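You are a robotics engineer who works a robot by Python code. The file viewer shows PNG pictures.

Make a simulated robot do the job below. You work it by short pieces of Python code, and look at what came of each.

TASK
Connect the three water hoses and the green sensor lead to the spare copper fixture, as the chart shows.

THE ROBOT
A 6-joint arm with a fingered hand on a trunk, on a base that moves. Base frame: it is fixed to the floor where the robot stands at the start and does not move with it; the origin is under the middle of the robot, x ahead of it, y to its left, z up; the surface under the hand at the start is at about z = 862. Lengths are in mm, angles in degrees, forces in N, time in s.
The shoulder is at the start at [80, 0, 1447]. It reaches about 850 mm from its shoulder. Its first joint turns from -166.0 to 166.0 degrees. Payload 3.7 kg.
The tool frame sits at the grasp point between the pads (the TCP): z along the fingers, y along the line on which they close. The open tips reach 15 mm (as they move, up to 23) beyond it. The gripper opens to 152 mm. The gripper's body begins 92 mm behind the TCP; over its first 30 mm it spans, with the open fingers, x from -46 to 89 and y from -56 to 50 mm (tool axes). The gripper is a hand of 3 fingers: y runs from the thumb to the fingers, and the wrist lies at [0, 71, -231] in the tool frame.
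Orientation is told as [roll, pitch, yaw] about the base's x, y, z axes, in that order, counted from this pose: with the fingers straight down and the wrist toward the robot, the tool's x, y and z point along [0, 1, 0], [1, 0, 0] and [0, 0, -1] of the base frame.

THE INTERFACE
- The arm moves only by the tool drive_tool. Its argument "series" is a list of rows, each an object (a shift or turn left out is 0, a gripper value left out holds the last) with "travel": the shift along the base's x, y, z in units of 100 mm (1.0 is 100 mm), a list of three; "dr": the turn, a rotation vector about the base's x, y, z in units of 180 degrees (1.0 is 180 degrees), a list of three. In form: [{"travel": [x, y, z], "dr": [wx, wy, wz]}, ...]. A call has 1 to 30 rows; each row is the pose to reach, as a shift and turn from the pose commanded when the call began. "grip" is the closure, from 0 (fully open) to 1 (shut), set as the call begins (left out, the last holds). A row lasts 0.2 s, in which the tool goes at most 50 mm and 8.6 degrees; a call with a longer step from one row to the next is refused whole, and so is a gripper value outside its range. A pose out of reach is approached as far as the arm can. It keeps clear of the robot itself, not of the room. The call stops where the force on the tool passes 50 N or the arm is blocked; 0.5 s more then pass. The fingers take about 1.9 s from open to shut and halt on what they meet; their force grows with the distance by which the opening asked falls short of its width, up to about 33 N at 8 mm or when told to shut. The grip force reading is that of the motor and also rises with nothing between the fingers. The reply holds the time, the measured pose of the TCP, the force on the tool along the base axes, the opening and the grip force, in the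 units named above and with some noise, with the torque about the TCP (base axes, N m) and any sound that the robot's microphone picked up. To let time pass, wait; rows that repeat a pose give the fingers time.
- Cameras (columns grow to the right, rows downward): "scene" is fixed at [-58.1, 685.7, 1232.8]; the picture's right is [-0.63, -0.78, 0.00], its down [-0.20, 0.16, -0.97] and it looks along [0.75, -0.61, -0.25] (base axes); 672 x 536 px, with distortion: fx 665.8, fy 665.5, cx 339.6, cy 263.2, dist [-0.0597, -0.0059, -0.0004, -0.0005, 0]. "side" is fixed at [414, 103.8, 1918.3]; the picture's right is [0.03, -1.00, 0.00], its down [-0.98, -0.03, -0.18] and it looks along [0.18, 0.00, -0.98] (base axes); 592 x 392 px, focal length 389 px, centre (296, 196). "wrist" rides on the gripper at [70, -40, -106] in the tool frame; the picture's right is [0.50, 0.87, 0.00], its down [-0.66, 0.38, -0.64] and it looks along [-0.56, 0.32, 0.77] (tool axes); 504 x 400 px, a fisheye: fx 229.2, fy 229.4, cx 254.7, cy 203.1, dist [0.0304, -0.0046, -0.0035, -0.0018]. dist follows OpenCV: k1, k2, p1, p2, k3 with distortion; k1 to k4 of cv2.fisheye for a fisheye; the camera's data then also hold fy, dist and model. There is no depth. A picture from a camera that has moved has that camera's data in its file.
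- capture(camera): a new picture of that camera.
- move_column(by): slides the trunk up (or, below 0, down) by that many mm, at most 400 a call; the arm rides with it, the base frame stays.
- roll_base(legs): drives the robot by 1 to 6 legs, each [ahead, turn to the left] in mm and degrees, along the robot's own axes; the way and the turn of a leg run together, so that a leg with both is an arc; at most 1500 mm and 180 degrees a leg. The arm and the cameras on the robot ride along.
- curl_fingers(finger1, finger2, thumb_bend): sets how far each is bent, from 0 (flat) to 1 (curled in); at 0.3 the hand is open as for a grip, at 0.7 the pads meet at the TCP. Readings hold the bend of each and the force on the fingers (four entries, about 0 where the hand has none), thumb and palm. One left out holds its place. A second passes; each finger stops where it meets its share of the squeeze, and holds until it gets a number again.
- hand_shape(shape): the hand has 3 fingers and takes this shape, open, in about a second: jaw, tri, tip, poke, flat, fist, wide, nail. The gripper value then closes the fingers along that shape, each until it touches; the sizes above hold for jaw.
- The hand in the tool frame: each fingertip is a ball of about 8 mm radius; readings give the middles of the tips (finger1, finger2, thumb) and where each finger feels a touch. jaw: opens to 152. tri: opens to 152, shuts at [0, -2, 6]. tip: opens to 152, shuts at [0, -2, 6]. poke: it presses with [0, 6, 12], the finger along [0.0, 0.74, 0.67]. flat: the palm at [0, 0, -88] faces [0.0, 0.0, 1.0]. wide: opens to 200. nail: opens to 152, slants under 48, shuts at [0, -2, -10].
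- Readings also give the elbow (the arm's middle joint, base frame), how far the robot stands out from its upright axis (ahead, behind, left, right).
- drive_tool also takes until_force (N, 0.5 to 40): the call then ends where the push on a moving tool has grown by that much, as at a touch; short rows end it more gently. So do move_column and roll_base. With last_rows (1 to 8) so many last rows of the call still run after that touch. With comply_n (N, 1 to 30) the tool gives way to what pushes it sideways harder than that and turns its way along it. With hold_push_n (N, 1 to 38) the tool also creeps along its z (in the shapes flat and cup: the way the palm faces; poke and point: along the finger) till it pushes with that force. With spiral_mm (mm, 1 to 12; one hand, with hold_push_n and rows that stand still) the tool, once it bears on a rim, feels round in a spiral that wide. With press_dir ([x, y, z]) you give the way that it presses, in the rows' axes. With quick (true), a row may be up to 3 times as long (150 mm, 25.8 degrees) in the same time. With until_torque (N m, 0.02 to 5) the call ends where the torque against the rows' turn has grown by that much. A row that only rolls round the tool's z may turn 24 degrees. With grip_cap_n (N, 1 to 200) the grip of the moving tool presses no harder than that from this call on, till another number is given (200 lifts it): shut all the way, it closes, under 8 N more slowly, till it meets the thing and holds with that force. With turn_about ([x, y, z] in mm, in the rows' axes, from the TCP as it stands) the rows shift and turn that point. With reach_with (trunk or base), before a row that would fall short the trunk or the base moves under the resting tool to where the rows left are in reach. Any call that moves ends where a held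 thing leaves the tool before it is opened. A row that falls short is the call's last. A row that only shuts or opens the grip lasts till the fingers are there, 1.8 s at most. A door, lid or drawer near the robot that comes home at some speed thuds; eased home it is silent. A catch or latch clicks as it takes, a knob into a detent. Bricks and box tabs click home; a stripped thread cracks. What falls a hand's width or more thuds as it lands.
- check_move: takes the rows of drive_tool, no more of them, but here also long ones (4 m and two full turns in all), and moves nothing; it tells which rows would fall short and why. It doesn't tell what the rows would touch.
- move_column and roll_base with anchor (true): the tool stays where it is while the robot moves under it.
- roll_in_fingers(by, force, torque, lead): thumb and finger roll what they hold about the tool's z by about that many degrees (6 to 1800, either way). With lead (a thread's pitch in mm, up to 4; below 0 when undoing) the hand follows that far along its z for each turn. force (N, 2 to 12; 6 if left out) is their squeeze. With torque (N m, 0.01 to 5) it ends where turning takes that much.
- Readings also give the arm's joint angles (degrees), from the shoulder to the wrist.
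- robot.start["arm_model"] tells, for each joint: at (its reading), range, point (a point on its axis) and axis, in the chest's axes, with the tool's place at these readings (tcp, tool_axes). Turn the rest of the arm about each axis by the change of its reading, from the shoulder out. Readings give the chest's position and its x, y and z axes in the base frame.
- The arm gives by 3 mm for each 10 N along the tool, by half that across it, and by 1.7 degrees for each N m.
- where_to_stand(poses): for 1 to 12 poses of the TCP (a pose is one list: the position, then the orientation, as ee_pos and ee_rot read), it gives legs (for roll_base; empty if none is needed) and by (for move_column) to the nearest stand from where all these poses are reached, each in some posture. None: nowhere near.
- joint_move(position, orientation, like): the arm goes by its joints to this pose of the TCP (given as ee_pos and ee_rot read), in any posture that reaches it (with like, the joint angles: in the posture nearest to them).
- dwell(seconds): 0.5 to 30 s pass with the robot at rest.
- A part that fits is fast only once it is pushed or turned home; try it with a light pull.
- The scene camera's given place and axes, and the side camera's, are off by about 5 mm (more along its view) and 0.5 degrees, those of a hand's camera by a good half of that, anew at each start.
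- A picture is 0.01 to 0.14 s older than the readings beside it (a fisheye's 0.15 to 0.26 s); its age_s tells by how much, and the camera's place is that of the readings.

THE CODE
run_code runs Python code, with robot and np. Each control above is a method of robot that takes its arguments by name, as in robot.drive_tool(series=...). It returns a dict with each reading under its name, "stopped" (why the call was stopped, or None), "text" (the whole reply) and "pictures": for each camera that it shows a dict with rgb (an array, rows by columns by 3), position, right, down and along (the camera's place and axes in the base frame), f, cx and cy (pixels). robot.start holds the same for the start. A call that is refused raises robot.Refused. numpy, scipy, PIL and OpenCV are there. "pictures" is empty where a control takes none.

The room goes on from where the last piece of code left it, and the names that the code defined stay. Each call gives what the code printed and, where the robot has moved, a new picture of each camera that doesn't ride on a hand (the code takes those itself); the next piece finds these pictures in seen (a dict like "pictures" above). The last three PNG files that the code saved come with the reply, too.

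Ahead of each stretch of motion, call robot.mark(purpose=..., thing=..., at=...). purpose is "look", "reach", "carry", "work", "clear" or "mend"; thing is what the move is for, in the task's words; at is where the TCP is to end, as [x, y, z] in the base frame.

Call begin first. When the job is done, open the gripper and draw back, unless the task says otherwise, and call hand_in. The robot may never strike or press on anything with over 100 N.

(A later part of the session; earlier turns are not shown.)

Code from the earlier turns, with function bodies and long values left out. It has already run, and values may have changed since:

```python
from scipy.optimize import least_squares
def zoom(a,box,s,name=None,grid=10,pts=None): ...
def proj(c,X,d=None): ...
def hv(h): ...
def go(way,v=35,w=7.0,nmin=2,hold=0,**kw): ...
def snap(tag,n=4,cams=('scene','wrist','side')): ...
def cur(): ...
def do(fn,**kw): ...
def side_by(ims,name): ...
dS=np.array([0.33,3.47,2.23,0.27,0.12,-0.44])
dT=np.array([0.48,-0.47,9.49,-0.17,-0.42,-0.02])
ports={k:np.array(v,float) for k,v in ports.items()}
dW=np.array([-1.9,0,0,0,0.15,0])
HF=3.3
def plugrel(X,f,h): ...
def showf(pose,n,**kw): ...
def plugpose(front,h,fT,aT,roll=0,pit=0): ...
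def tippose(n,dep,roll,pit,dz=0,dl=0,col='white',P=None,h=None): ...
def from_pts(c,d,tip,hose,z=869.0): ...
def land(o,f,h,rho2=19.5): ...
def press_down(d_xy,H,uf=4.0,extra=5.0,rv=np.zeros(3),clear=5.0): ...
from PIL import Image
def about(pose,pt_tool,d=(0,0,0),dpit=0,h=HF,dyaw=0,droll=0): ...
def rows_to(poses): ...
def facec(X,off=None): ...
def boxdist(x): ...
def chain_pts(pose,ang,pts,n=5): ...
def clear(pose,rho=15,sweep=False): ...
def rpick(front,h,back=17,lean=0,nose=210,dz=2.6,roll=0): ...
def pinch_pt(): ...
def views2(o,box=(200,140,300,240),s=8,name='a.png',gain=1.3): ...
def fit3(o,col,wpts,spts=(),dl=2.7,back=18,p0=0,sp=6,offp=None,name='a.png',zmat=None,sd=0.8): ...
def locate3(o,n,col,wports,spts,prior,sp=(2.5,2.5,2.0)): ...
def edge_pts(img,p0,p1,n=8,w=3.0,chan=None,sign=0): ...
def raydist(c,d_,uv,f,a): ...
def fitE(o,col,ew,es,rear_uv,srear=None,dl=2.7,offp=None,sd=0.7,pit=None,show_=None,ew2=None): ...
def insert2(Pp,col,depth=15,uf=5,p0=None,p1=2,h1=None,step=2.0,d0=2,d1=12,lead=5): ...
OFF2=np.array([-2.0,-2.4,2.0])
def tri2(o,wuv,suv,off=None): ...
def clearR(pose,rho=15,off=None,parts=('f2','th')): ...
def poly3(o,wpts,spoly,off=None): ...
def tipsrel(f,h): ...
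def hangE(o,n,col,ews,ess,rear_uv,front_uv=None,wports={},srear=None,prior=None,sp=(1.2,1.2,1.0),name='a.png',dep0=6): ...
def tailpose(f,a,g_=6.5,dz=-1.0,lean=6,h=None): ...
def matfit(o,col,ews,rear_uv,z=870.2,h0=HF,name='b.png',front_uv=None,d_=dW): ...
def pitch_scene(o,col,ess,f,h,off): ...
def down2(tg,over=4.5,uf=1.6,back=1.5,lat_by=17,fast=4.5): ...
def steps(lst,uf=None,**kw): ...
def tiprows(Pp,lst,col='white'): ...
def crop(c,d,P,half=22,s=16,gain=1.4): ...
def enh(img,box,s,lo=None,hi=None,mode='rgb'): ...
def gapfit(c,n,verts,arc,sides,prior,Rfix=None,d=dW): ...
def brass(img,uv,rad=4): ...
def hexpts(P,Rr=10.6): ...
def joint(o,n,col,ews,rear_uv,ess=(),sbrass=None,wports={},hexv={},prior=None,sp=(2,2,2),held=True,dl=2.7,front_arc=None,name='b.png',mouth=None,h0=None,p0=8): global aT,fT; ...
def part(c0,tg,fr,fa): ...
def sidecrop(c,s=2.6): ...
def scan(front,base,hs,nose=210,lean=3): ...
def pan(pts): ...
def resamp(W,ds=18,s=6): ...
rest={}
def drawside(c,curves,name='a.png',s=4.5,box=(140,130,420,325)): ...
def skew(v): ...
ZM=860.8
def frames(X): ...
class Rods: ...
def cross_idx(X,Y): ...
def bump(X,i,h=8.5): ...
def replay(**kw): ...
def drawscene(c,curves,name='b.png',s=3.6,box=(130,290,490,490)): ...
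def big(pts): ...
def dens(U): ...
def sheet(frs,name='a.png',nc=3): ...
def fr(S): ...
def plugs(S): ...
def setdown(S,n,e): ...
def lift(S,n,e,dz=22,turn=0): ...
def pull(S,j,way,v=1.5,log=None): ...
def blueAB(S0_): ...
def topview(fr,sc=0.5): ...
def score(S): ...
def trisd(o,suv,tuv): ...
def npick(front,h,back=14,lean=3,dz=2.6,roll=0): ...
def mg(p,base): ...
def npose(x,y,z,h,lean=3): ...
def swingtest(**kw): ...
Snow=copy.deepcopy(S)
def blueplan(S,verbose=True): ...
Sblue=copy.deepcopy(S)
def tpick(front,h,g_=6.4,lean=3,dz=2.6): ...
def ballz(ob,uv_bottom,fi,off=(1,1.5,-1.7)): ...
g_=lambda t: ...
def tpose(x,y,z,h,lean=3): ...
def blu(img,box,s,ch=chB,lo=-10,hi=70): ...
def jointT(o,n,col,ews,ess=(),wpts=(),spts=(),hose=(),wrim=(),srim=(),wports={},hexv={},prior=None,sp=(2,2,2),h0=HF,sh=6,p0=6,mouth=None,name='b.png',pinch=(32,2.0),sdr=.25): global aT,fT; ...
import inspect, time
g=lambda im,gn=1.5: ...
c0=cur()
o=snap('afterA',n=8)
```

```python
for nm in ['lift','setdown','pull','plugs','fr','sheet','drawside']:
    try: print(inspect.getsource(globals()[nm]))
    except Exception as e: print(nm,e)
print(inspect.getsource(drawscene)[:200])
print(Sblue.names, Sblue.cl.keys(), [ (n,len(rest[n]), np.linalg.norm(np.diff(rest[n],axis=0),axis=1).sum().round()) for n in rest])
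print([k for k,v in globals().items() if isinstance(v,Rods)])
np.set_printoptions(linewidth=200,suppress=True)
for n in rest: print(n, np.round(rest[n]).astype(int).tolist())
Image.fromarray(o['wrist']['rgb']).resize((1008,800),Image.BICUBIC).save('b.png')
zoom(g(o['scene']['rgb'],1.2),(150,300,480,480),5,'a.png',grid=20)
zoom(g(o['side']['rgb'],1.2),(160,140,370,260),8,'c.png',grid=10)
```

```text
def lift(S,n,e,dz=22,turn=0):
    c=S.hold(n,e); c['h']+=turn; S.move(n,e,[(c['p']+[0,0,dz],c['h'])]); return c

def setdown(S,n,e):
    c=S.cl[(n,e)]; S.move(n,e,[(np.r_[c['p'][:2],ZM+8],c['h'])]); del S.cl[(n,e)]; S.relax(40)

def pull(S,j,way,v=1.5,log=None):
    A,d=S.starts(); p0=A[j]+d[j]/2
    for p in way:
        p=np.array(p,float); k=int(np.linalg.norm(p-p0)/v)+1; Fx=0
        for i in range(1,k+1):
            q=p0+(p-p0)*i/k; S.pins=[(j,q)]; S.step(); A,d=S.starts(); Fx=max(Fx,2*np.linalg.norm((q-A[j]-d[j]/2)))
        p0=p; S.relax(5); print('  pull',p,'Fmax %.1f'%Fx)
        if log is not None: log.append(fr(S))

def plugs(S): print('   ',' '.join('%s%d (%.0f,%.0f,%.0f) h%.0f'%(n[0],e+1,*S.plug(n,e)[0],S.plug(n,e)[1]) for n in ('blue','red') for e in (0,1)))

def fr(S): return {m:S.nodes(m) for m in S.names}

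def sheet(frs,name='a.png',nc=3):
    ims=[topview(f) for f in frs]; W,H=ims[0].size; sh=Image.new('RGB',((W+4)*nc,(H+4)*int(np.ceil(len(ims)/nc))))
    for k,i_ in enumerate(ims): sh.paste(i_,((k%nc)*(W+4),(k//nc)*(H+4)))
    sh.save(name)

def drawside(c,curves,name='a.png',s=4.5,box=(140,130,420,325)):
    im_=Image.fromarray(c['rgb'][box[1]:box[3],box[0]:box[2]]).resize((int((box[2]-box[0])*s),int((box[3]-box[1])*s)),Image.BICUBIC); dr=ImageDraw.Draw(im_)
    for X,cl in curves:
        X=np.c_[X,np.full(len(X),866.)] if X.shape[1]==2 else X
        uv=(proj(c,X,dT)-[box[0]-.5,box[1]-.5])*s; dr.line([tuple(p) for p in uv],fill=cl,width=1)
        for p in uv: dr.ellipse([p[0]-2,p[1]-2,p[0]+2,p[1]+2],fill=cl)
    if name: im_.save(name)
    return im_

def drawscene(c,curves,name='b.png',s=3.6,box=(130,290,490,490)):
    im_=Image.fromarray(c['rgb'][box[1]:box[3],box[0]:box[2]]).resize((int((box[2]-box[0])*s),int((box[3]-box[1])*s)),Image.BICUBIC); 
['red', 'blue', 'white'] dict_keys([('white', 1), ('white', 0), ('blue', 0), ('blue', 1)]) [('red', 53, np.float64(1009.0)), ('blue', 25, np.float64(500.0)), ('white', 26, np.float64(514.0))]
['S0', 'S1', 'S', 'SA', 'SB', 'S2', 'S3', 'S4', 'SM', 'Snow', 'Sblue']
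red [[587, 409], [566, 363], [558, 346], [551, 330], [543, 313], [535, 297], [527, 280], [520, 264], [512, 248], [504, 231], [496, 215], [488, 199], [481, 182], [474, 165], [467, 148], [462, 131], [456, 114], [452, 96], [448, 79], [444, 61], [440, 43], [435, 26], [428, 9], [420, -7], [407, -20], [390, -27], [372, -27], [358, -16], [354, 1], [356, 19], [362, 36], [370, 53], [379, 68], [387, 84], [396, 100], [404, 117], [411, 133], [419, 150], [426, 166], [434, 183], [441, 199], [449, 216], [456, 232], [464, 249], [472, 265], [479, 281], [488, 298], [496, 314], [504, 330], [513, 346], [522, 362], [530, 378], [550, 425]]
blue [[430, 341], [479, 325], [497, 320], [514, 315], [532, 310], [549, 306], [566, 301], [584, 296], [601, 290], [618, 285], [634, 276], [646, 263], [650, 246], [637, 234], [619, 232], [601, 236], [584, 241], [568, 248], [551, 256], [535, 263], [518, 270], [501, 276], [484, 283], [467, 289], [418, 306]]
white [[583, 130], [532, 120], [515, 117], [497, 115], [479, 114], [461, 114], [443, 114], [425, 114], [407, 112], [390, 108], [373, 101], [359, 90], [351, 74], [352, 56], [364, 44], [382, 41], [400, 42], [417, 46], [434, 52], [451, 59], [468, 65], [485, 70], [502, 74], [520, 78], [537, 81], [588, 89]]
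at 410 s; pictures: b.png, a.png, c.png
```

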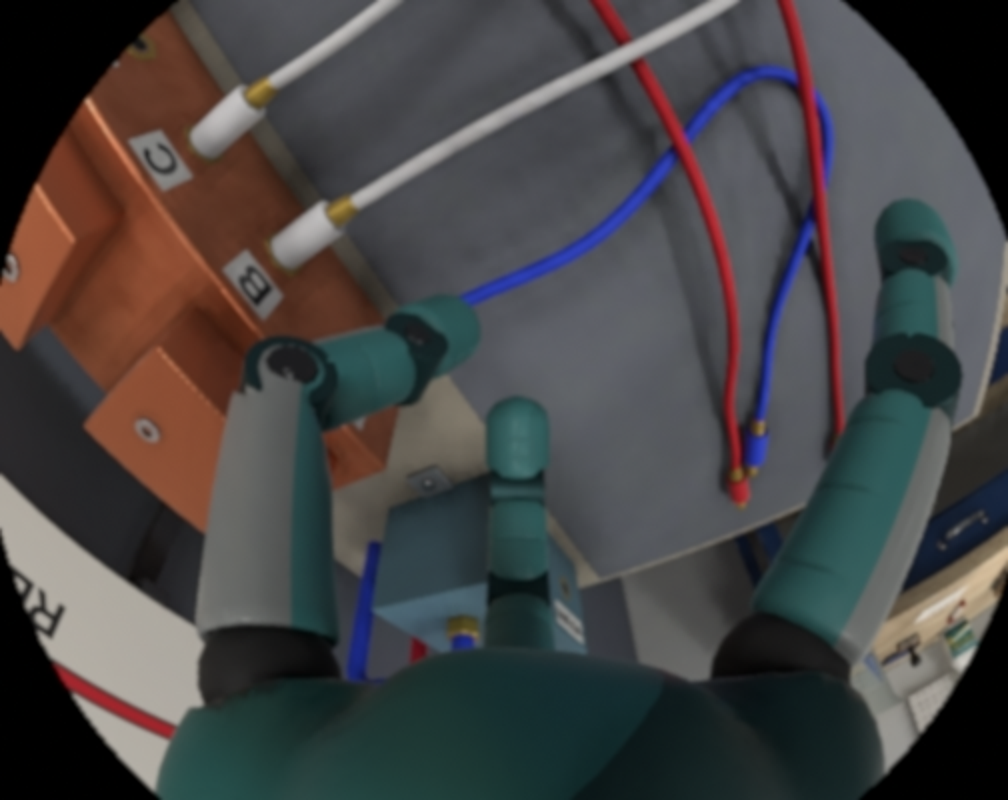

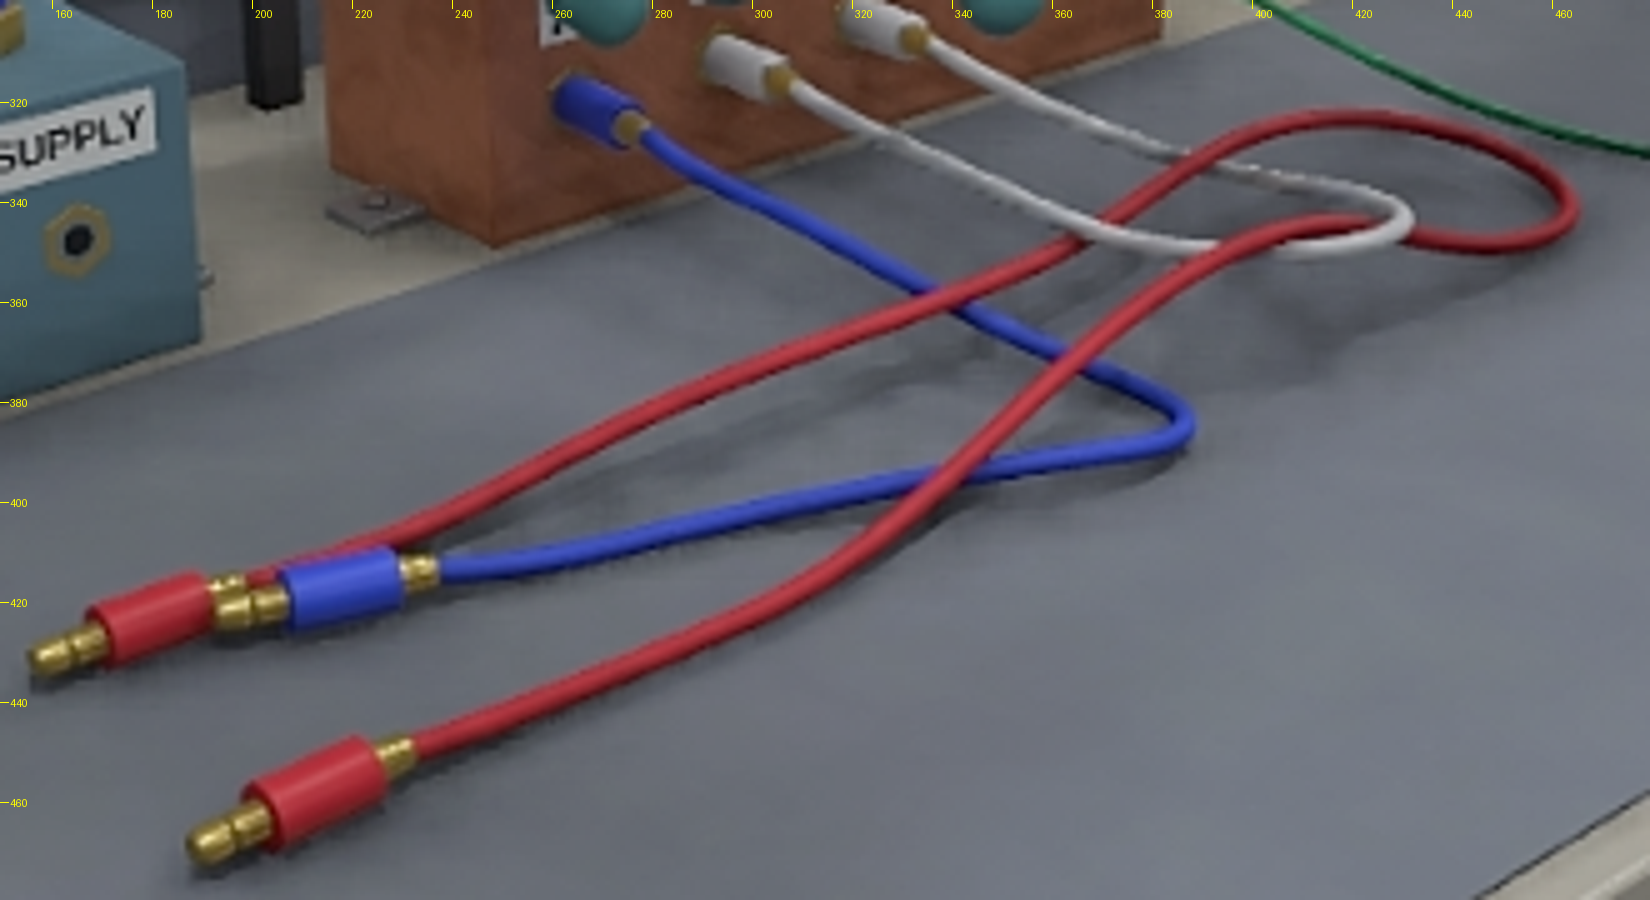

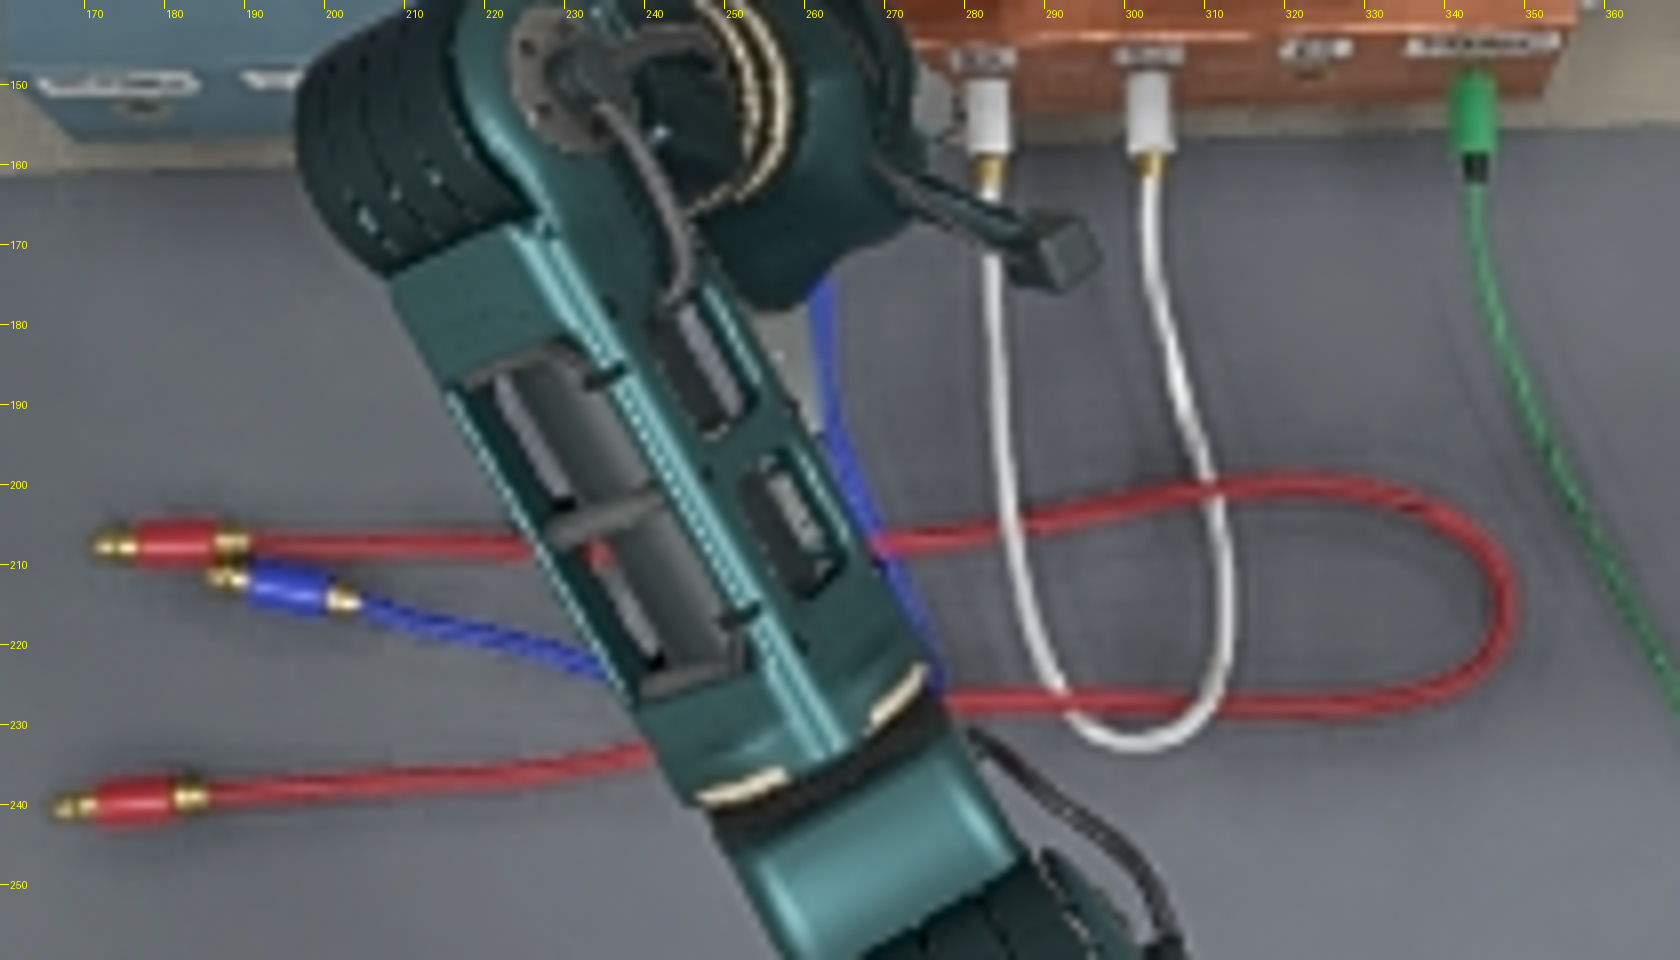

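```python
sc_=lambda L:np.array(L)/5.+[149.5,299.5]; sd_=lambda L:np.array(L)/8.+[159.5,139.5]; wr_=lambda L:np.array(L)/2.-.5
obsP={'red':{'scene':sc_([(245,580),(330,555),(420,525),(520,470),(620,425),(720,382),(820,345),(940,300),(1050,255),(1120,215),(1200,160),(1280,125),(1360,116),(1450,130),(1530,165),(1570,205),(1540,236),(1480,244),(1410,236),(1340,222),(1270,230),(1200,262),(1130,315),(1060,378),(980,452),(900,525),(820,580),(700,638),(560,695),(412,750)]),
 'side':sd_([(250,543),(400,546),(530,548),(870,545),(1000,525),(1120,505),(1220,490),(1320,484),(1420,505),(1490,555),(1505,610),(1480,665),(1420,695),(1320,707),(1200,706),(1070,703),(950,702),(650,755),(450,780),(205,797)]),
 'wrist':wr_([(600,3),(640,65),(680,140),(715,230),(733,320),(732,400),(788,3),(805,90),(818,180),(828,280),(836,370)])},
 'white':{'scene':sc_([(790,87),(880,135),(1000,195),(1100,232),(1200,247),(1300,250),(1380,238),(1408,218),(1380,196),(1300,181),(1200,163),(1100,128),(1000,80),(925,42)]),
 'side':sd_([(990,185),(995,350),(1008,500),(1025,620),(1060,700),(1100,738),(1150,742),(1205,710),(1226,630),(1218,520),(1190,410),(1160,290),(1152,180)])},
 'blue':{'scene':sc_([(640,130),(700,175),(820,235),(940,298),(1060,355),(1150,395),(1185,425),(1160,443),(1060,458),(940,480),(800,510),(650,545),(540,563),(440,570)]),
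 'wrist':wr_([(465,300),(540,270),(610,230),(680,145),(720,100),(770,73),(812,90),(828,140),(812,220),(780,300),(765,370),(760,420)]),
 'side':sd_([(820,280),(828,420),(880,545),(935,670),(600,670),(480,635),(360,603)])}}
def pl_dist(uv,Q):
    A=Q[:-1];B=Q[1:];d=B-A; t=np.clip(((uv[:,None]-A)*d).sum(2)/(d*d).sum(1),0,1); D=np.linalg.norm(uv[:,None]-(A+t[...,None]*d),axis=2); return D.min(1)
DD={'scene':dS,'side':dT,'wrist':dW}
def fitcurve(o,n,X0,ends,ob):
    l=np.linalg.norm(np.diff(rest[n],axis=0),axis=1); 
    def res(x):
        X=x.reshape(-1,3); d=np.diff(X,axis=0); L=np.linalg.norm(d,axis=1); t=d/L[:,None]
        R=[(L-l)*1.0,(np.diff(t,axis=0)*6).ravel(),(np.diff(t,2,axis=0)*8).ravel(),np.minimum(X[:,2]-865.3,0)*2]
        for k,p in ends.items(): R.append((X[k]-p)*1.0)
        for c,uv in ob.items(): R.append(pl_dist(uv,proj(o[c],X+(OFF2 if c=='wrist' else 0),DD[c]))*(1.2 if c!='wrist' else .6))
        return np.concatenate(R)
    s=least_squares(res,X0.ravel(),max_nfev=60); X=s.x.reshape(-1,3); print(n,'cost',round(s.cost,1),'len',np.linalg.norm(np.diff(X,axis=0),axis=1).sum().round(),l.sum().round()); return X
fR1,hR1=from_pts(o['scene'],dS,(156,431.5),(198.5,415.5),870.2); from_pts(o['side'],dT,(171,207.7),(190.7,207.3),870.2)
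fR2,hR2=from_pts(o['scene'],dS,(188.5,469),(232,449.5),870.2); from_pts(o['side'],dT,(166,240.7),(185.3,239.1),870.2)
fB2,hB2=from_pts(o['scene'],dS,(193.5,422),(237,413.3),870.2); from_pts(o['side'],dT,(185.2,211.6),(204.5,215),870.2)
for n in Sblue.names: print(n,Sblue.nodes(n)[[0,1,-2,-1]].round(0).tolist(), Snow.nodes(n)[[0,1,-2,-1]].round(0).tolist())
```

```text
front [569.9 420.5 870.2] heading 94.1 length 53.2 tip to face 146.2
front [571.  420.1 870.2] heading 92.7 length 52.9 tip to face 144.6
front [480.9 427.5 870.2] heading 95.5 length 51.8 tip to face 234.9
front [483.2 426.9 870.2] heading 96.2 length 51.0 tip to face 232.8
front [558.4 381.1 870.2] heading 75.0 length 49.8 tip to face 154.6
front [558.2 381.2 870.2] heading 81.5 length 53.0 tip to face 156.5
red [[577.0, 439.0, 867.0], [578.0, 387.0, 870.0], [495.0, 385.0, 868.0], [487.0, 436.0, 868.0]] [[572.0, 437.0, 868.0], [582.0, 387.0, 868.0], [494.0, 384.0, 868.0], [488.0, 435.0, 868.0]]
blue [[744.0, 195.0, 899.0], [693.0, 192.0, 899.0], [684.0, 352.0, 899.0], [735.0, 355.0, 899.0]] [[606.0, 453.0, 904.0], [605.0, 403.0, 894.0], [469.0, 292.0, 870.0], [420.0, 306.0, 867.0]]
white [[747.0, 140.0, 899.0], [696.0, 137.0, 899.0], [699.0, 82.0, 899.0], [750.0, 85.0, 899.0]] [[747.0, 140.0, 899.0], [696.0, 137.0, 899.0], [699.0, 82.0, 899.0], [750.0, 85.0, 899.0]]
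at 410 s; pictures: none, as the robot has not moved
```

```python
fB2=np.array([558.3,381.2,870.2]); hB2=79
Xr=fitcurve(o,'red',Sblue.nodes('red'),{0:fR1+16*hv(93.3),1:fR1-35.5*hv(93.3),-1:fR2+16*hv(96),-2:fR2-35.5*hv(96)},obsP['red'])
Xw=fitcurve(o,'white',Sblue.nodes('white'),{k:Sblue.nodes('white')[k] for k in(0,1,-1,-2)},obsP['white'])
from scipy.interpolate import interp1d
gp=np.array([ports['A']+15*hv(HF),ports['A']-36.5*hv(HF),(620,185,880),(560,168,872),(510,160,870),(480,185,868),(490,240,868),(530,300,867),fB2-35.5*hv(hB2),fB2+16*hv(hB2)])
cs=np.r_[0,np.cumsum(np.linalg.norm(np.diff(gp,axis=0),axis=1))]; lb=np.r_[0,np.cumsum(np.linalg.norm(np.diff(rest['blue'],axis=0),axis=1))]
Xb=fitcurve(o,'blue',interp1d(cs,gp,axis=0)(np.clip(lb/lb[-1]*cs[-1],0,cs[-1])),{0:gp[0],1:gp[1],-2:gp[-2],-1:gp[-1]},obsP['blue'])
for X in (Xr,Xw,Xb): print(X.round(0).astype(int).tolist())
drawscene(o['scene'],[(Xr,'yellow'),(Xw,'cyan'),(Xb,'lime')],'b.png'); drawside(o['side'],[(Xr,'yellow'),(Xw,'cyan'),(Xb,'lime')],'a.png')
```

```text
red cost 46.7 len 1014.0 1009.0
white cost 44.5 len 520.0 514.0
blue cost 53.1 len 507.0 500.0
[[569, 436, 870], [572, 385, 870], [572, 367, 870], [572, 349, 870], [572, 331, 871], [572, 313, 874], [572, 295, 877], [571, 277, 880], [570, 259, 882], [569, 240, 883], [570, 222, 883], [571, 204, 883], [573, 186, 883], [576, 168, 882], [579, 150, 881], [582, 132, 882], [586, 114, 882], [589, 97, 884], [593, 79, 886], [596, 61, 888], [599, 43, 889], [600, 25, 888], [600, 7, 886], [596, -10, 882], [588, -26, 877], [575, -36, 872], [558, -38, 868], [542, -31, 866], [531, -17, 866], [526, 0, 867], [524, 18, 871], [523, 35, 876], [524, 53, 882], [524, 70, 889], [524, 87, 895], [523, 105, 899], [523, 123, 900], [522, 141, 897], [520, 159, 893], [518, 177, 888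], [515, 194, 882], [511, 211, 877], [508, 229, 872], [504, 246, 869], [500, 264, 866], [497, 282, 865], [495, 301, 865], [493, 319, 865], [491, 337, 866], [489, 356, 867], [487, 374, 869], [485, 392, 870], [479, 443, 870]]
[[747, 140, 899], [696, 137, 898], [678, 136, 896], [660, 135, 894], [642, 134, 892], [623, 133, 890], [605, 131, 889], [587, 129, 888], [569, 128, 889], [551, 124, 891], [534, 118, 892], [520, 107, 893], [512, 92, 893], [513, 75, 892], [522, 61, 891], [538, 53, 889], [556, 52, 887], [574, 54, 885], [592, 59, 884], [610, 65, 884], [627, 70, 886], [645, 75, 889], [662, 78, 893], [680, 81, 896], [699, 82, 898], [750, 85, 899]]
[[744, 195, 899], [692, 192, 898], [674, 193, 896], [655, 194, 894], [637, 193, 893], [618, 190, 890], [601, 184, 886], [585, 176, 880], [570, 167, 874], [554, 159, 869], [537, 153, 866], [519, 152, 865], [503, 160, 866], [495, 175, 869], [495, 192, 871], [502, 209, 871], [511, 225, 870], [520, 241, 868], [528, 258, 866], [534, 275, 865], [539, 293, 865], [544, 311, 865], [548, 328, 867], [552, 346, 869], [561, 397, 870]]
at 410 s; pictures: b.png, a.png
```

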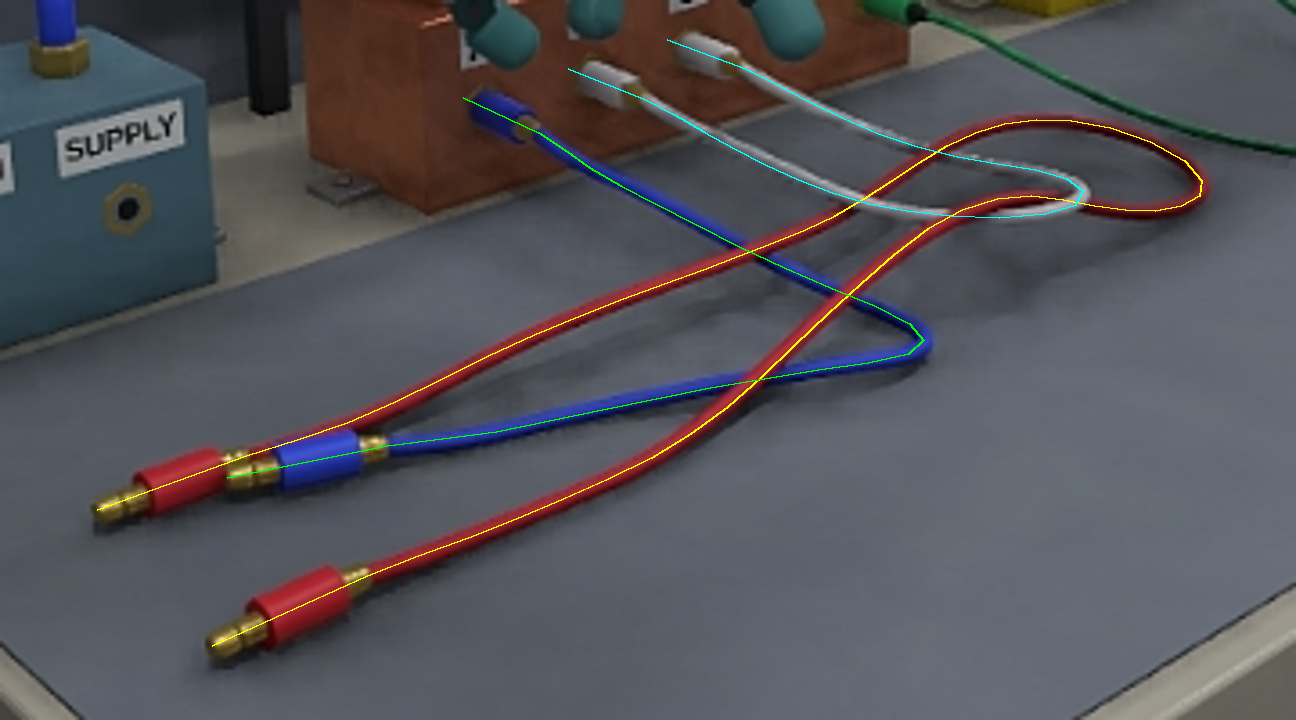

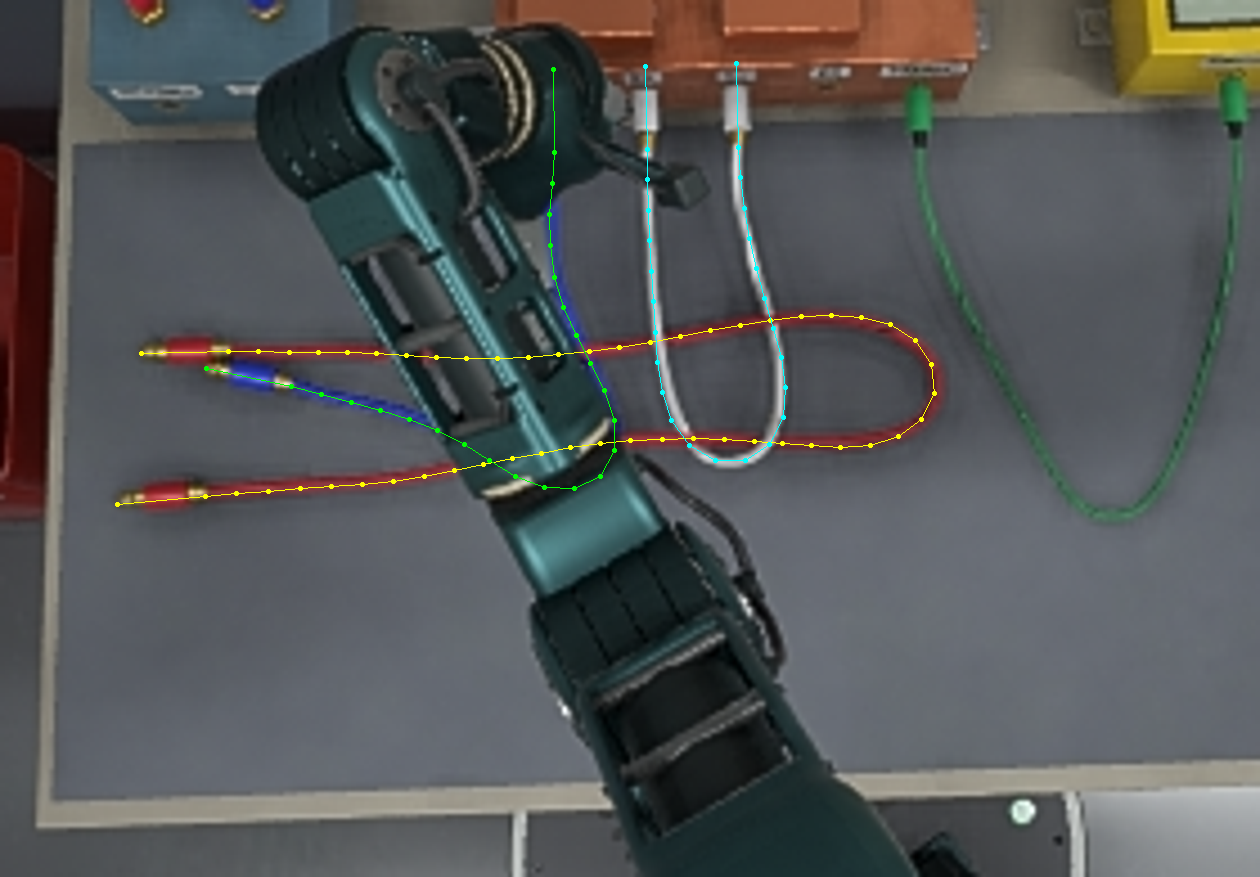

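```python
import copy
print({k:(np.round(v['M'],0),np.round(v['h'],0)) for k,v in Sblue.cl.items()}, Sblue.EI,Sblue.GJ,Sblue.w,Sblue.Wp,Sblue.mu,Sblue.mh,ZM)
def mkS(Xr,Xb,Xw,seated,**kw):
    k=dict(EI=2500,GJ=1600,mu=1,mh=.2,Wp=.3); k.update(kw)
    S=Rods({n:rest[n] for n in('red','blue','white')},{'red':Xr,'blue':Xb,'white':Xw},**k)
    for (n,e),port in seated.items():
        c=S.hold(n,e,back=18,ky=3000,kp=3000); c['p']=ports[port]-hv(HF)*19; c['h']=HF; c['pit']=0
    return S
def fixlen(X,n):
    l=np.linalg.norm(np.diff(rest[n],axis=0),axis=1); cs=np.r_[0,np.cumsum(np.linalg.norm(np.diff(X,axis=0),axis=1))]; return X
Xr2=Xr.copy(); Xw2=Xw.copy()
Xr2[15:17,2]-=2; Xr2[18:22,2]+=np.array([4,7,6,3]); Xr2[32:34,2]-=3; Xr2[35:37,2]+=2
t0=time.time()
Sn=mkS(Xr2,Xb,Xw2,{('white',0):'B',('white',1):'C',('blue',0):'A'})
Sn.relax(80); print(time.time()-t0); plugs(Sn)
print({k:np.round(v['M'],0) for k,v in Sn.cl.items()})
for n in Sn.names: print(Sn.nodes(n).round(0).astype(int).tolist())
drawscene(o['scene'],[(Sn.nodes('red'),'yellow'),(Sn.nodes('white'),'cyan'),(Sn.nodes('blue'),'lime')],'b.png'); sheet([fr(Sn)],'a.png',1)
```

```text
{('white', 1): (array([-1., 11.,  2.]), np.float64(3.0)), ('white', 0): (array([-0.,  0., -4.]), np.float64(3.0)), ('blue', 0): (array([-1., 16., 26.]), np.float64(3.0)), ('blue', 1): (array([ -0.,   8., -30.]), np.float64(3.0))} 2500 1600 0.0004 0.3 1.0 0.2 860.8
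2.2737390995025635
    b1 (728,194,899) h3 b2 (560,380,868) h84 r1 (568,421,868) h94 r2 (475,424,868) h105
{('white', 0): array([  0.,  -0., -11.]), ('white', 1): array([-0.,  8., -3.]), ('blue', 0): array([-1., 19., -1.])}
[[566, 437, 868], [570, 386, 868], [571, 368, 868], [572, 350, 869], [573, 331, 869], [573, 313, 870], [574, 295, 870], [574, 277, 871], [574, 259, 872], [574, 241, 873], [575, 223, 875], [575, 205, 876], [576, 187, 877], [577, 169, 878], [579, 151, 879], [581, 133, 881], [584, 115, 883], [587, 97, 886], [590, 80, 890], [592, 62, 893], [594, 44, 896], [595, 26, 897], [594, 8, 897], [591, -10, 896], [584, -26, 892], [572, -37, 885], [557, -42, 876], [543, -36, 868], [534, -21, 864], [530, -3, 864], [529, 15, 865], [530, 33, 867], [531, 51, 871], [532, 68, 874], [531, 86, 878], [530, 104, 880], [529, 122, 882], [527, 140, 883], [524, 158, 882], [522, 176, 881], [519, 194, 879], [516, 212, 878], [513, 229, 876], [510, 247, 874], [507, 265, 872], [503, 283, 870], [500, 300, 869], [497, 318, 868], [494, 336, 867], [491, 354, 867], [488, 372, 868], [485, 390, 868], [471, 439, 868]]
[[744, 195, 899], [693, 192, 899], [675, 190, 897], [657, 188, 894], [640, 185, 890], [623, 181, 885], [606, 177, 880], [589, 172, 875], [573, 166, 871], [556, 159, 867], [539, 154, 865], [521, 152, 864], [505, 158, 864], [500, 175, 865], [505, 192, 865], [512, 209, 866], [520, 225, 866], [529, 241, 867], [536, 257, 867], [543, 274, 867], [548, 291, 867], [551, 309, 868], [554, 327, 868], [556, 345, 868], [562, 396, 868]]
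[[747, 140, 899], [696, 137, 899], [678, 136, 899], [660, 134, 898], [642, 133, 897], [624, 133, 895], [607, 132, 893], [589, 130, 889], [572, 128, 885], [555, 123, 881], [539, 116, 877], [525, 106, 873], [516, 90, 873], [515, 73, 874], [525, 60, 878], [542, 54, 881], [560, 53, 883], [577, 56, 885], [595, 61, 887], [612, 66, 889], [629, 71, 892], [646, 75, 894], [663, 78, 896], [681, 81, 898], [699, 82, 899], [750, 85, 899]]
at 410 s; pictures: b.png, a.png
```

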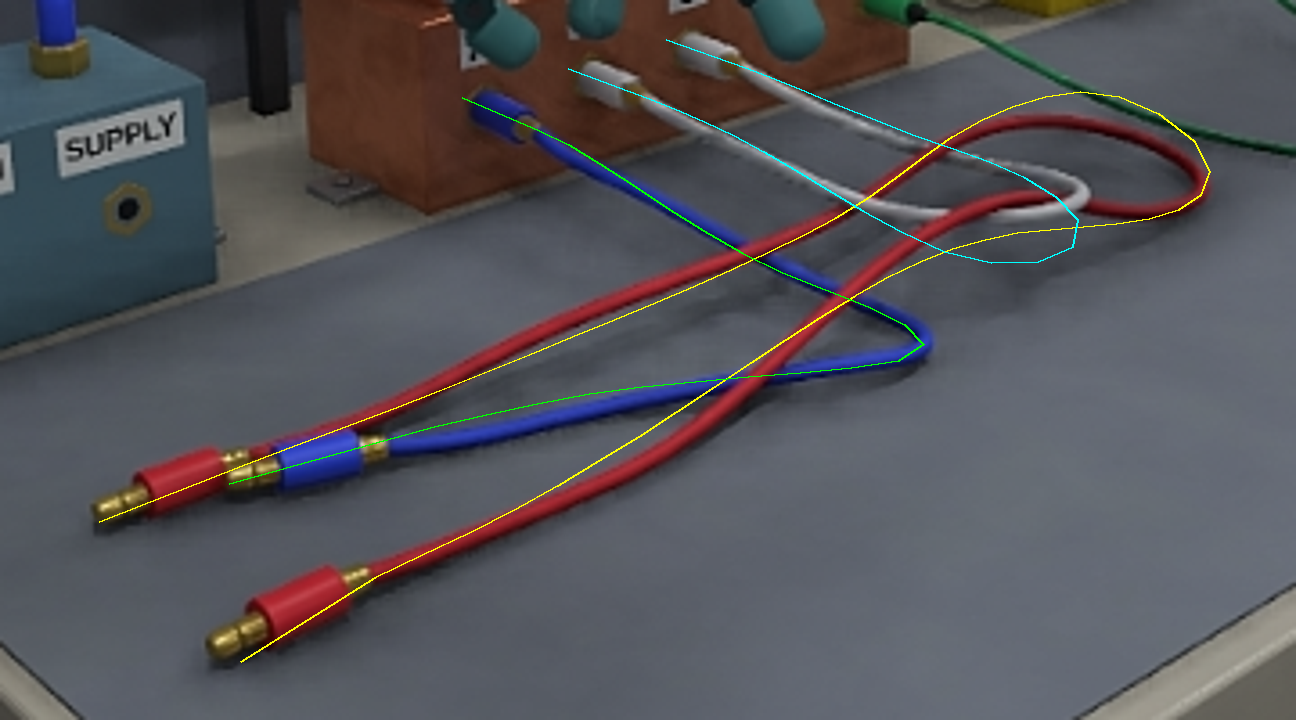

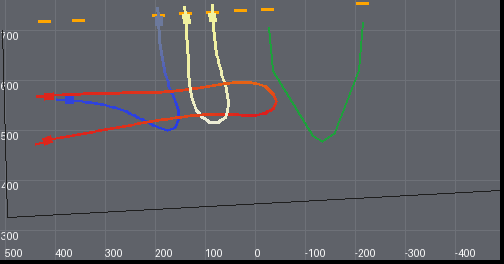

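```python
def liftT(S,n,e,dz=22,back=32,kp=150):
    c=S.hold(n,e,back=back,ky=400,kp=kp); c['pit']=4; S.move(n,e,[(c['p']+[0,0,dz],c['h'])]); return c
def pre(port,back=32,gap=30): return ports[port]-hv(HF)*(back+gap)
S=copy.deepcopy(Sn); L=[]
c=liftT(S,'blue',1); L.append(fr(S))
S.move('blue',1,[((580,350,897),60),((620,350,899),28),(pre('SUP'),HF)],log=L); S.seat('blue',1,'SUP',log=L); plugs(S)
Sb2=copy.deepcopy(S)
c=liftT(S,'red',0,dz=16)
S.move('red',0,[((590,405,892),65),((620,415,897),30),(pre('RET'),HF)],log=L); S.seat('red',0,'RET',log=L); plugs(S)
Sr1=copy.deepcopy(S)
sheet(L,'a.png',3)
```

```text
at [580. 350. 897.] h 60: Myaw -9 (max 16) twist -0 F 0.20 (max 0.48) pitch 4
  at [620. 350. 899.] h 28: Myaw -22 (max 30) twist -0 F 0.25 (max 0.55) pitch 4
  at [658. 350. 899.] h 3: Myaw -29 (max 38) twist -1 F 0.29 (max 0.60) pitch 4
  at [687. 352. 899.] h 3: Myaw -25 (max 220) twist -1 F 0.28 (max 0.71) pitch 0
    b1 (728,194,899) h3 b2 (719,354,899) h4 r1 (565,422,868) h92 r2 (475,424,868) h105
  at [590. 405. 892.] h 65: Myaw -14 (max 22) twist 0 F 0.16 (max 0.33) pitch 3
  at [620. 415. 897.] h 30: Myaw -32 (max 41) twist -0 F 0.31 (max 0.53) pitch 4
  at [654. 418. 899.] h 3: Myaw -40 (max 50) twist -1 F 0.30 (max 0.49) pitch 4
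  at [683. 420. 899.] h 3: Myaw -39 (max 301) twist -0 F 0.28 (max 0.63) pitch 0
    b1 (728,194,899) h3 b2 (719,354,899) h4 r1 (715,422,899) h4 r2 (476,427,868) h87
at 410 s; pictures: a.png
```

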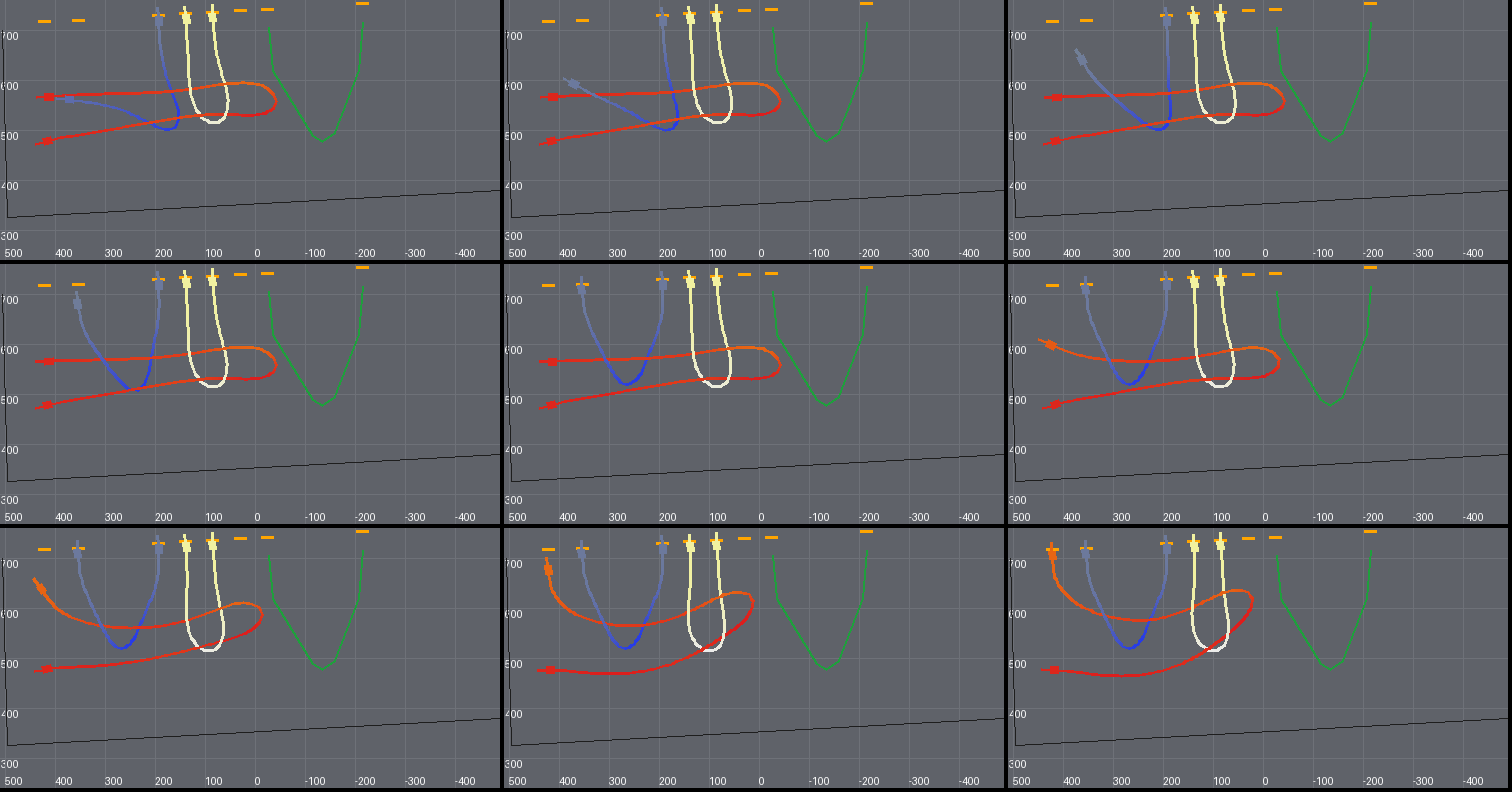

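```python
def mom(S,n,e):
    c=S.cl[(n,e)]; return c['M']
L=[]
print('cw after R1'); S=copy.deepcopy(Sr1); c=liftT(S,'red',1,dz=35,kp=60)
S.move('red',1,[((500,330,930),70),((530,230,950),30),((570,130,950),-10),((620,60,935),-15),(pre('D')+[0,0,5],HF)],log=L); plugs(S); L.append(fr(S)); Scw=S
print('cw before R1'); S=copy.deepcopy(Sb2); c=liftT(S,'red',1,dz=35,kp=60)
S.move('red',1,[((500,330,930),70),((530,230,950),30),((570,130,950),-10),((620,60,935),-15),(pre('D')+[0,0,5],HF)],log=L); plugs(S); L.append(fr(S))
sheet(L,'a.png',3)
```

```text
cw after R1
  at [500. 330. 930.] h 70: Myaw 12 (max 11) twist -2 F 0.33 (max 0.36) pitch 3
  at [530. 230. 950.] h 30: Myaw 12 (max 10) twist -3 F 0.37 (max 0.39) pitch 1
  at [570. 130. 950.] h -10: Myaw 12 (max 8) twist -5 F 0.37 (max 0.39) pitch -5
  at [620.  60. 935.] h -15: Myaw 19 (max 19) twist -8 F 0.32 (max 0.38) pitch -15
  at [677.  26. 904.] h 3: Myaw 26 (max 29) twist -10 F 0.29 (max 0.32) pitch -22
    b1 (728,194,899) h3 b2 (719,354,899) h4 r1 (715,422,899) h4 r2 (706,26,892) h-1
cw before R1
  at [500. 330. 930.] h 70: Myaw -2 (max 11) twist -0 F 0.34 (max 2.52) pitch 3
  at [530. 230. 950.] h 30: Myaw 5 (max 6) twist -2 F 0.42 (max 0.48) pitch 4
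  at [570. 130. 950.] h -10: Myaw 12 (max 8) twist -5 F 0.46 (max 0.49) pitch -3
  at [620.  60. 935.] h -15: Myaw 22 (max 22) twist -8 F 0.42 (max 0.47) pitch -15
  at [677.  26. 904.] h 3: Myaw 35 (max 37) twist -8 F 0.43 (max 0.43) pitch -20
    b1 (728,194,899) h3 b2 (719,354,899) h4 r1 (562,421,868) h88 r2 (707,25,893) h-2
at 410 s; pictures: a.png
```

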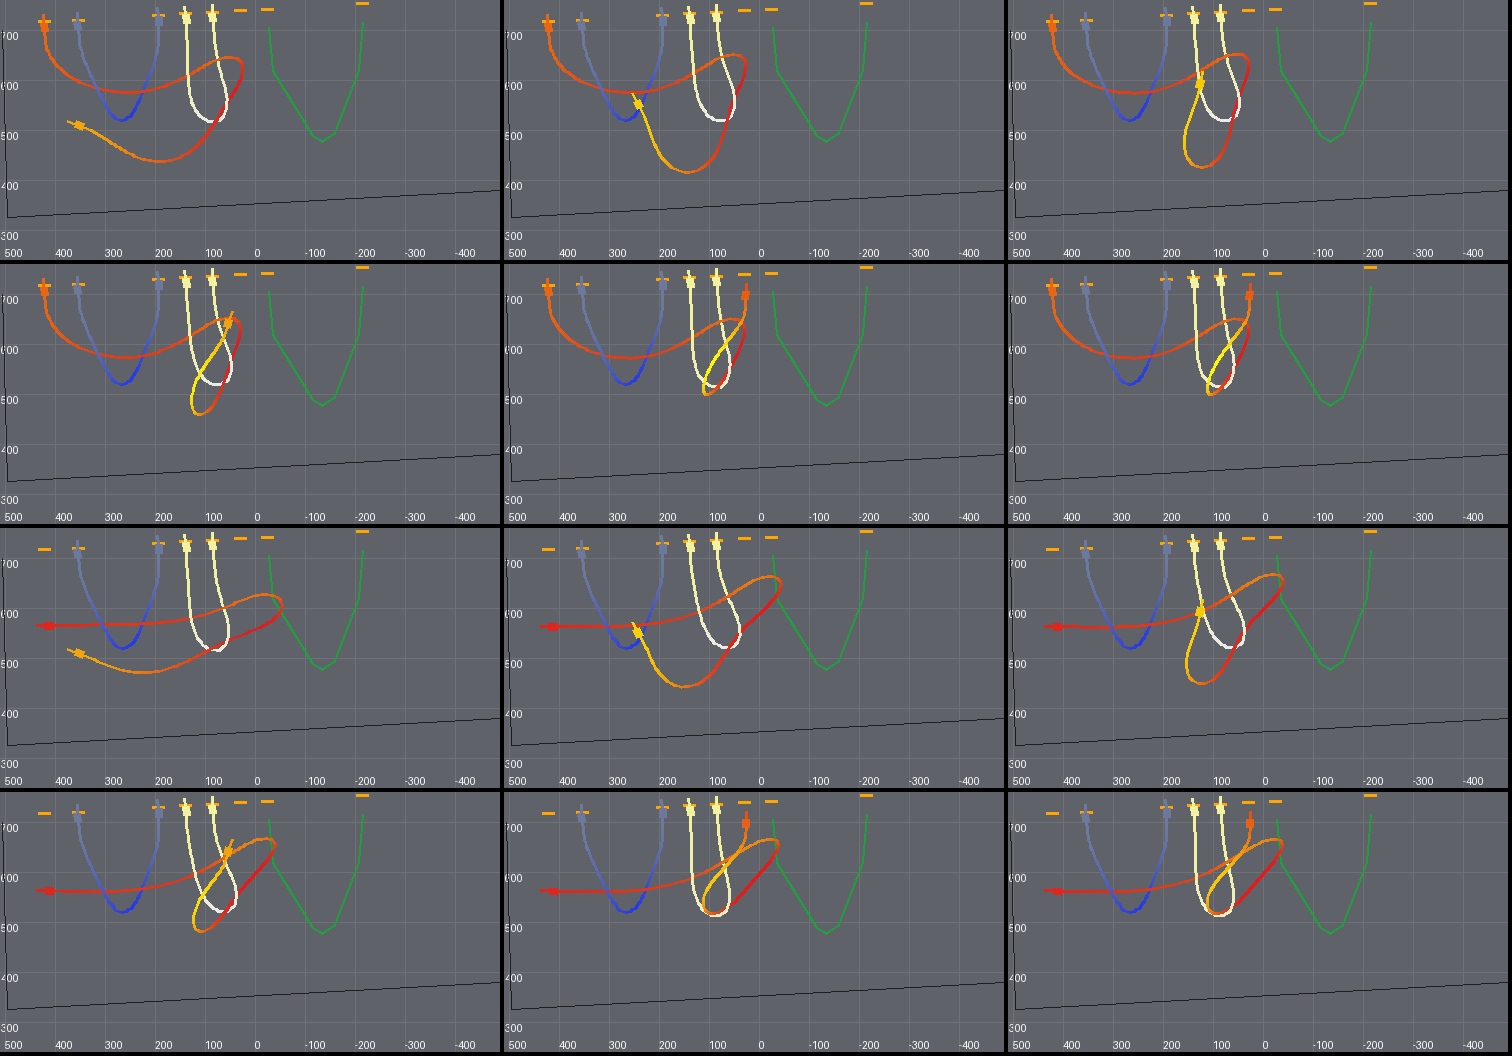

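```python
def toD(S,L,hi=935,kp=60):
    c=liftT(S,'red',1,dz=35,kp=kp); p0=c['p'].copy(); h0=c['h']; p1=pre('D')
    way=[(np.r_[p0[:2]*(1-t)+p1[:2]*t+np.array([-30,0])*np.sin(np.pi*t),z],h0+(HF-h0)*u) for t,u,z in((.3,.4,hi),(.6,.85,hi),(.85,1.05,920))]+[(p1,HF)]
    l=[]; S.move('red',1,way,log=l); L+=l[-1:]; X=S.nodes('red'); print('   top of arch',X[:,2].max().round(),'Mpitch %.0f'%(c['M']@hv(HF+90)))
def toRET(S,L):
    c=liftT(S,'red',0,dz=16); p0=c['p'].copy(); h0=c['h']; p1=pre('RET'); l=[]
    S.move('red',0,[(p0*.7+p1*.3+[-10,10,3],h0*.7+HF*.3),(p0*.35+p1*.65+[-5,8,1],h0*.3+HF*.7),(p1,HF)],log=l); S.seat('red',0,'RET'); L.append(fr(S))
def drag(S,j,way,L):
    pull(S,j,way); L.append(fr(S)); S.pins=[]; S.relax(60); L.append(fr(S)); plugs(S)
L=[]
print('beta'); S=copy.deepcopy(Sr1); print(S.nodes('red')[22:32].round(0).tolist())
drag(S,27,[(560,-10,872),(430,-50,868)],L); toD(S,L); Sbeta=S
print('alpha'); S=copy.deepcopy(Sb2)
drag(S,28,[(480,-60,868),(400,-90,868)],L); toD(S,L); S.seat('red',1,'D'); toRET(S,L); Salpha=S
sheet(L,'a.png',3)
```

```text
beta
[[623.0, 97.0, 894.0], [630.0, 81.0, 897.0], [635.0, 63.0, 896.0], [636.0, 46.0, 893.0], [631.0, 30.0, 886.0], [619.0, 21.0, 876.0], [603.0, 23.0, 869.0], [587.0, 31.0, 865.0], [573.0, 42.0, 864.0], [560.0, 55.0, 864.0]]
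  pull [560. -10. 872.] Fmax 2.1
  pull [430. -50. 868.] Fmax 114.0
    b1 (728,194,899) h3 b2 (719,354,899) h4 r1 (715,422,899) h4 r2 (479,414,868) h127
  at [527. 280. 935.] h 77: Myaw 23 (max 19) twist -3 F 0.44 (max 0.73) pitch 2
  at [577. 171. 935.] h 21: Myaw 19 (max 18) twist -5 F 0.46 (max 0.48) pitch -3
  at [636.  81. 920.] h -2: Myaw 25 (max 23) twist -8 F 0.45 (max 0.50) pitch -13
  at [677.  26. 899.] h 3: Myaw 27 (max 34) twist -12 F 0.33 (max 0.47) pitch -23
   top of arch 959.0 Mpitch -27
alpha
  pull [480. -60. 868.] Fmax 3.6
  pull [400. -90. 868.] Fmax 3.7
    b1 (728,194,899) h3 b2 (719,354,899) h4 r1 (562,318,868) h87 r2 (510,303,868) h110
  at [543. 200. 935.] h 67: Myaw -16 (max 26) twist 0 F 0.79 (max 1.29) pitch 10
  at [586. 125. 935.] h 19: Myaw -6 (max 22) twist -1 F 0.31 (max 1.29) pitch 14
  at [640.  63. 920.] h -2: Myaw 3 (max 9) twist -2 F 0.27 (max 0.32) pitch 8
  at [677.  26. 899.] h 3: Myaw 15 (max 17) twist -3 F 0.32 (max 0.45) pitch -1
   top of arch 899.0 Mpitch -5
  at [582. 309. 895.] h 70: Myaw -16 (max 22) twist -0 F 0.32 (max 0.68) pitch 2
  at [618. 367. 897.] h 32: Myaw -31 (max 41) twist 0 F 0.39 (max 0.74) pitch 3
  at [654. 418. 899.] h 3: Myaw -43 (max 58) twist -0 F 0.47 (max 0.77) pitch 3
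at 410 s; pictures: a.png
```

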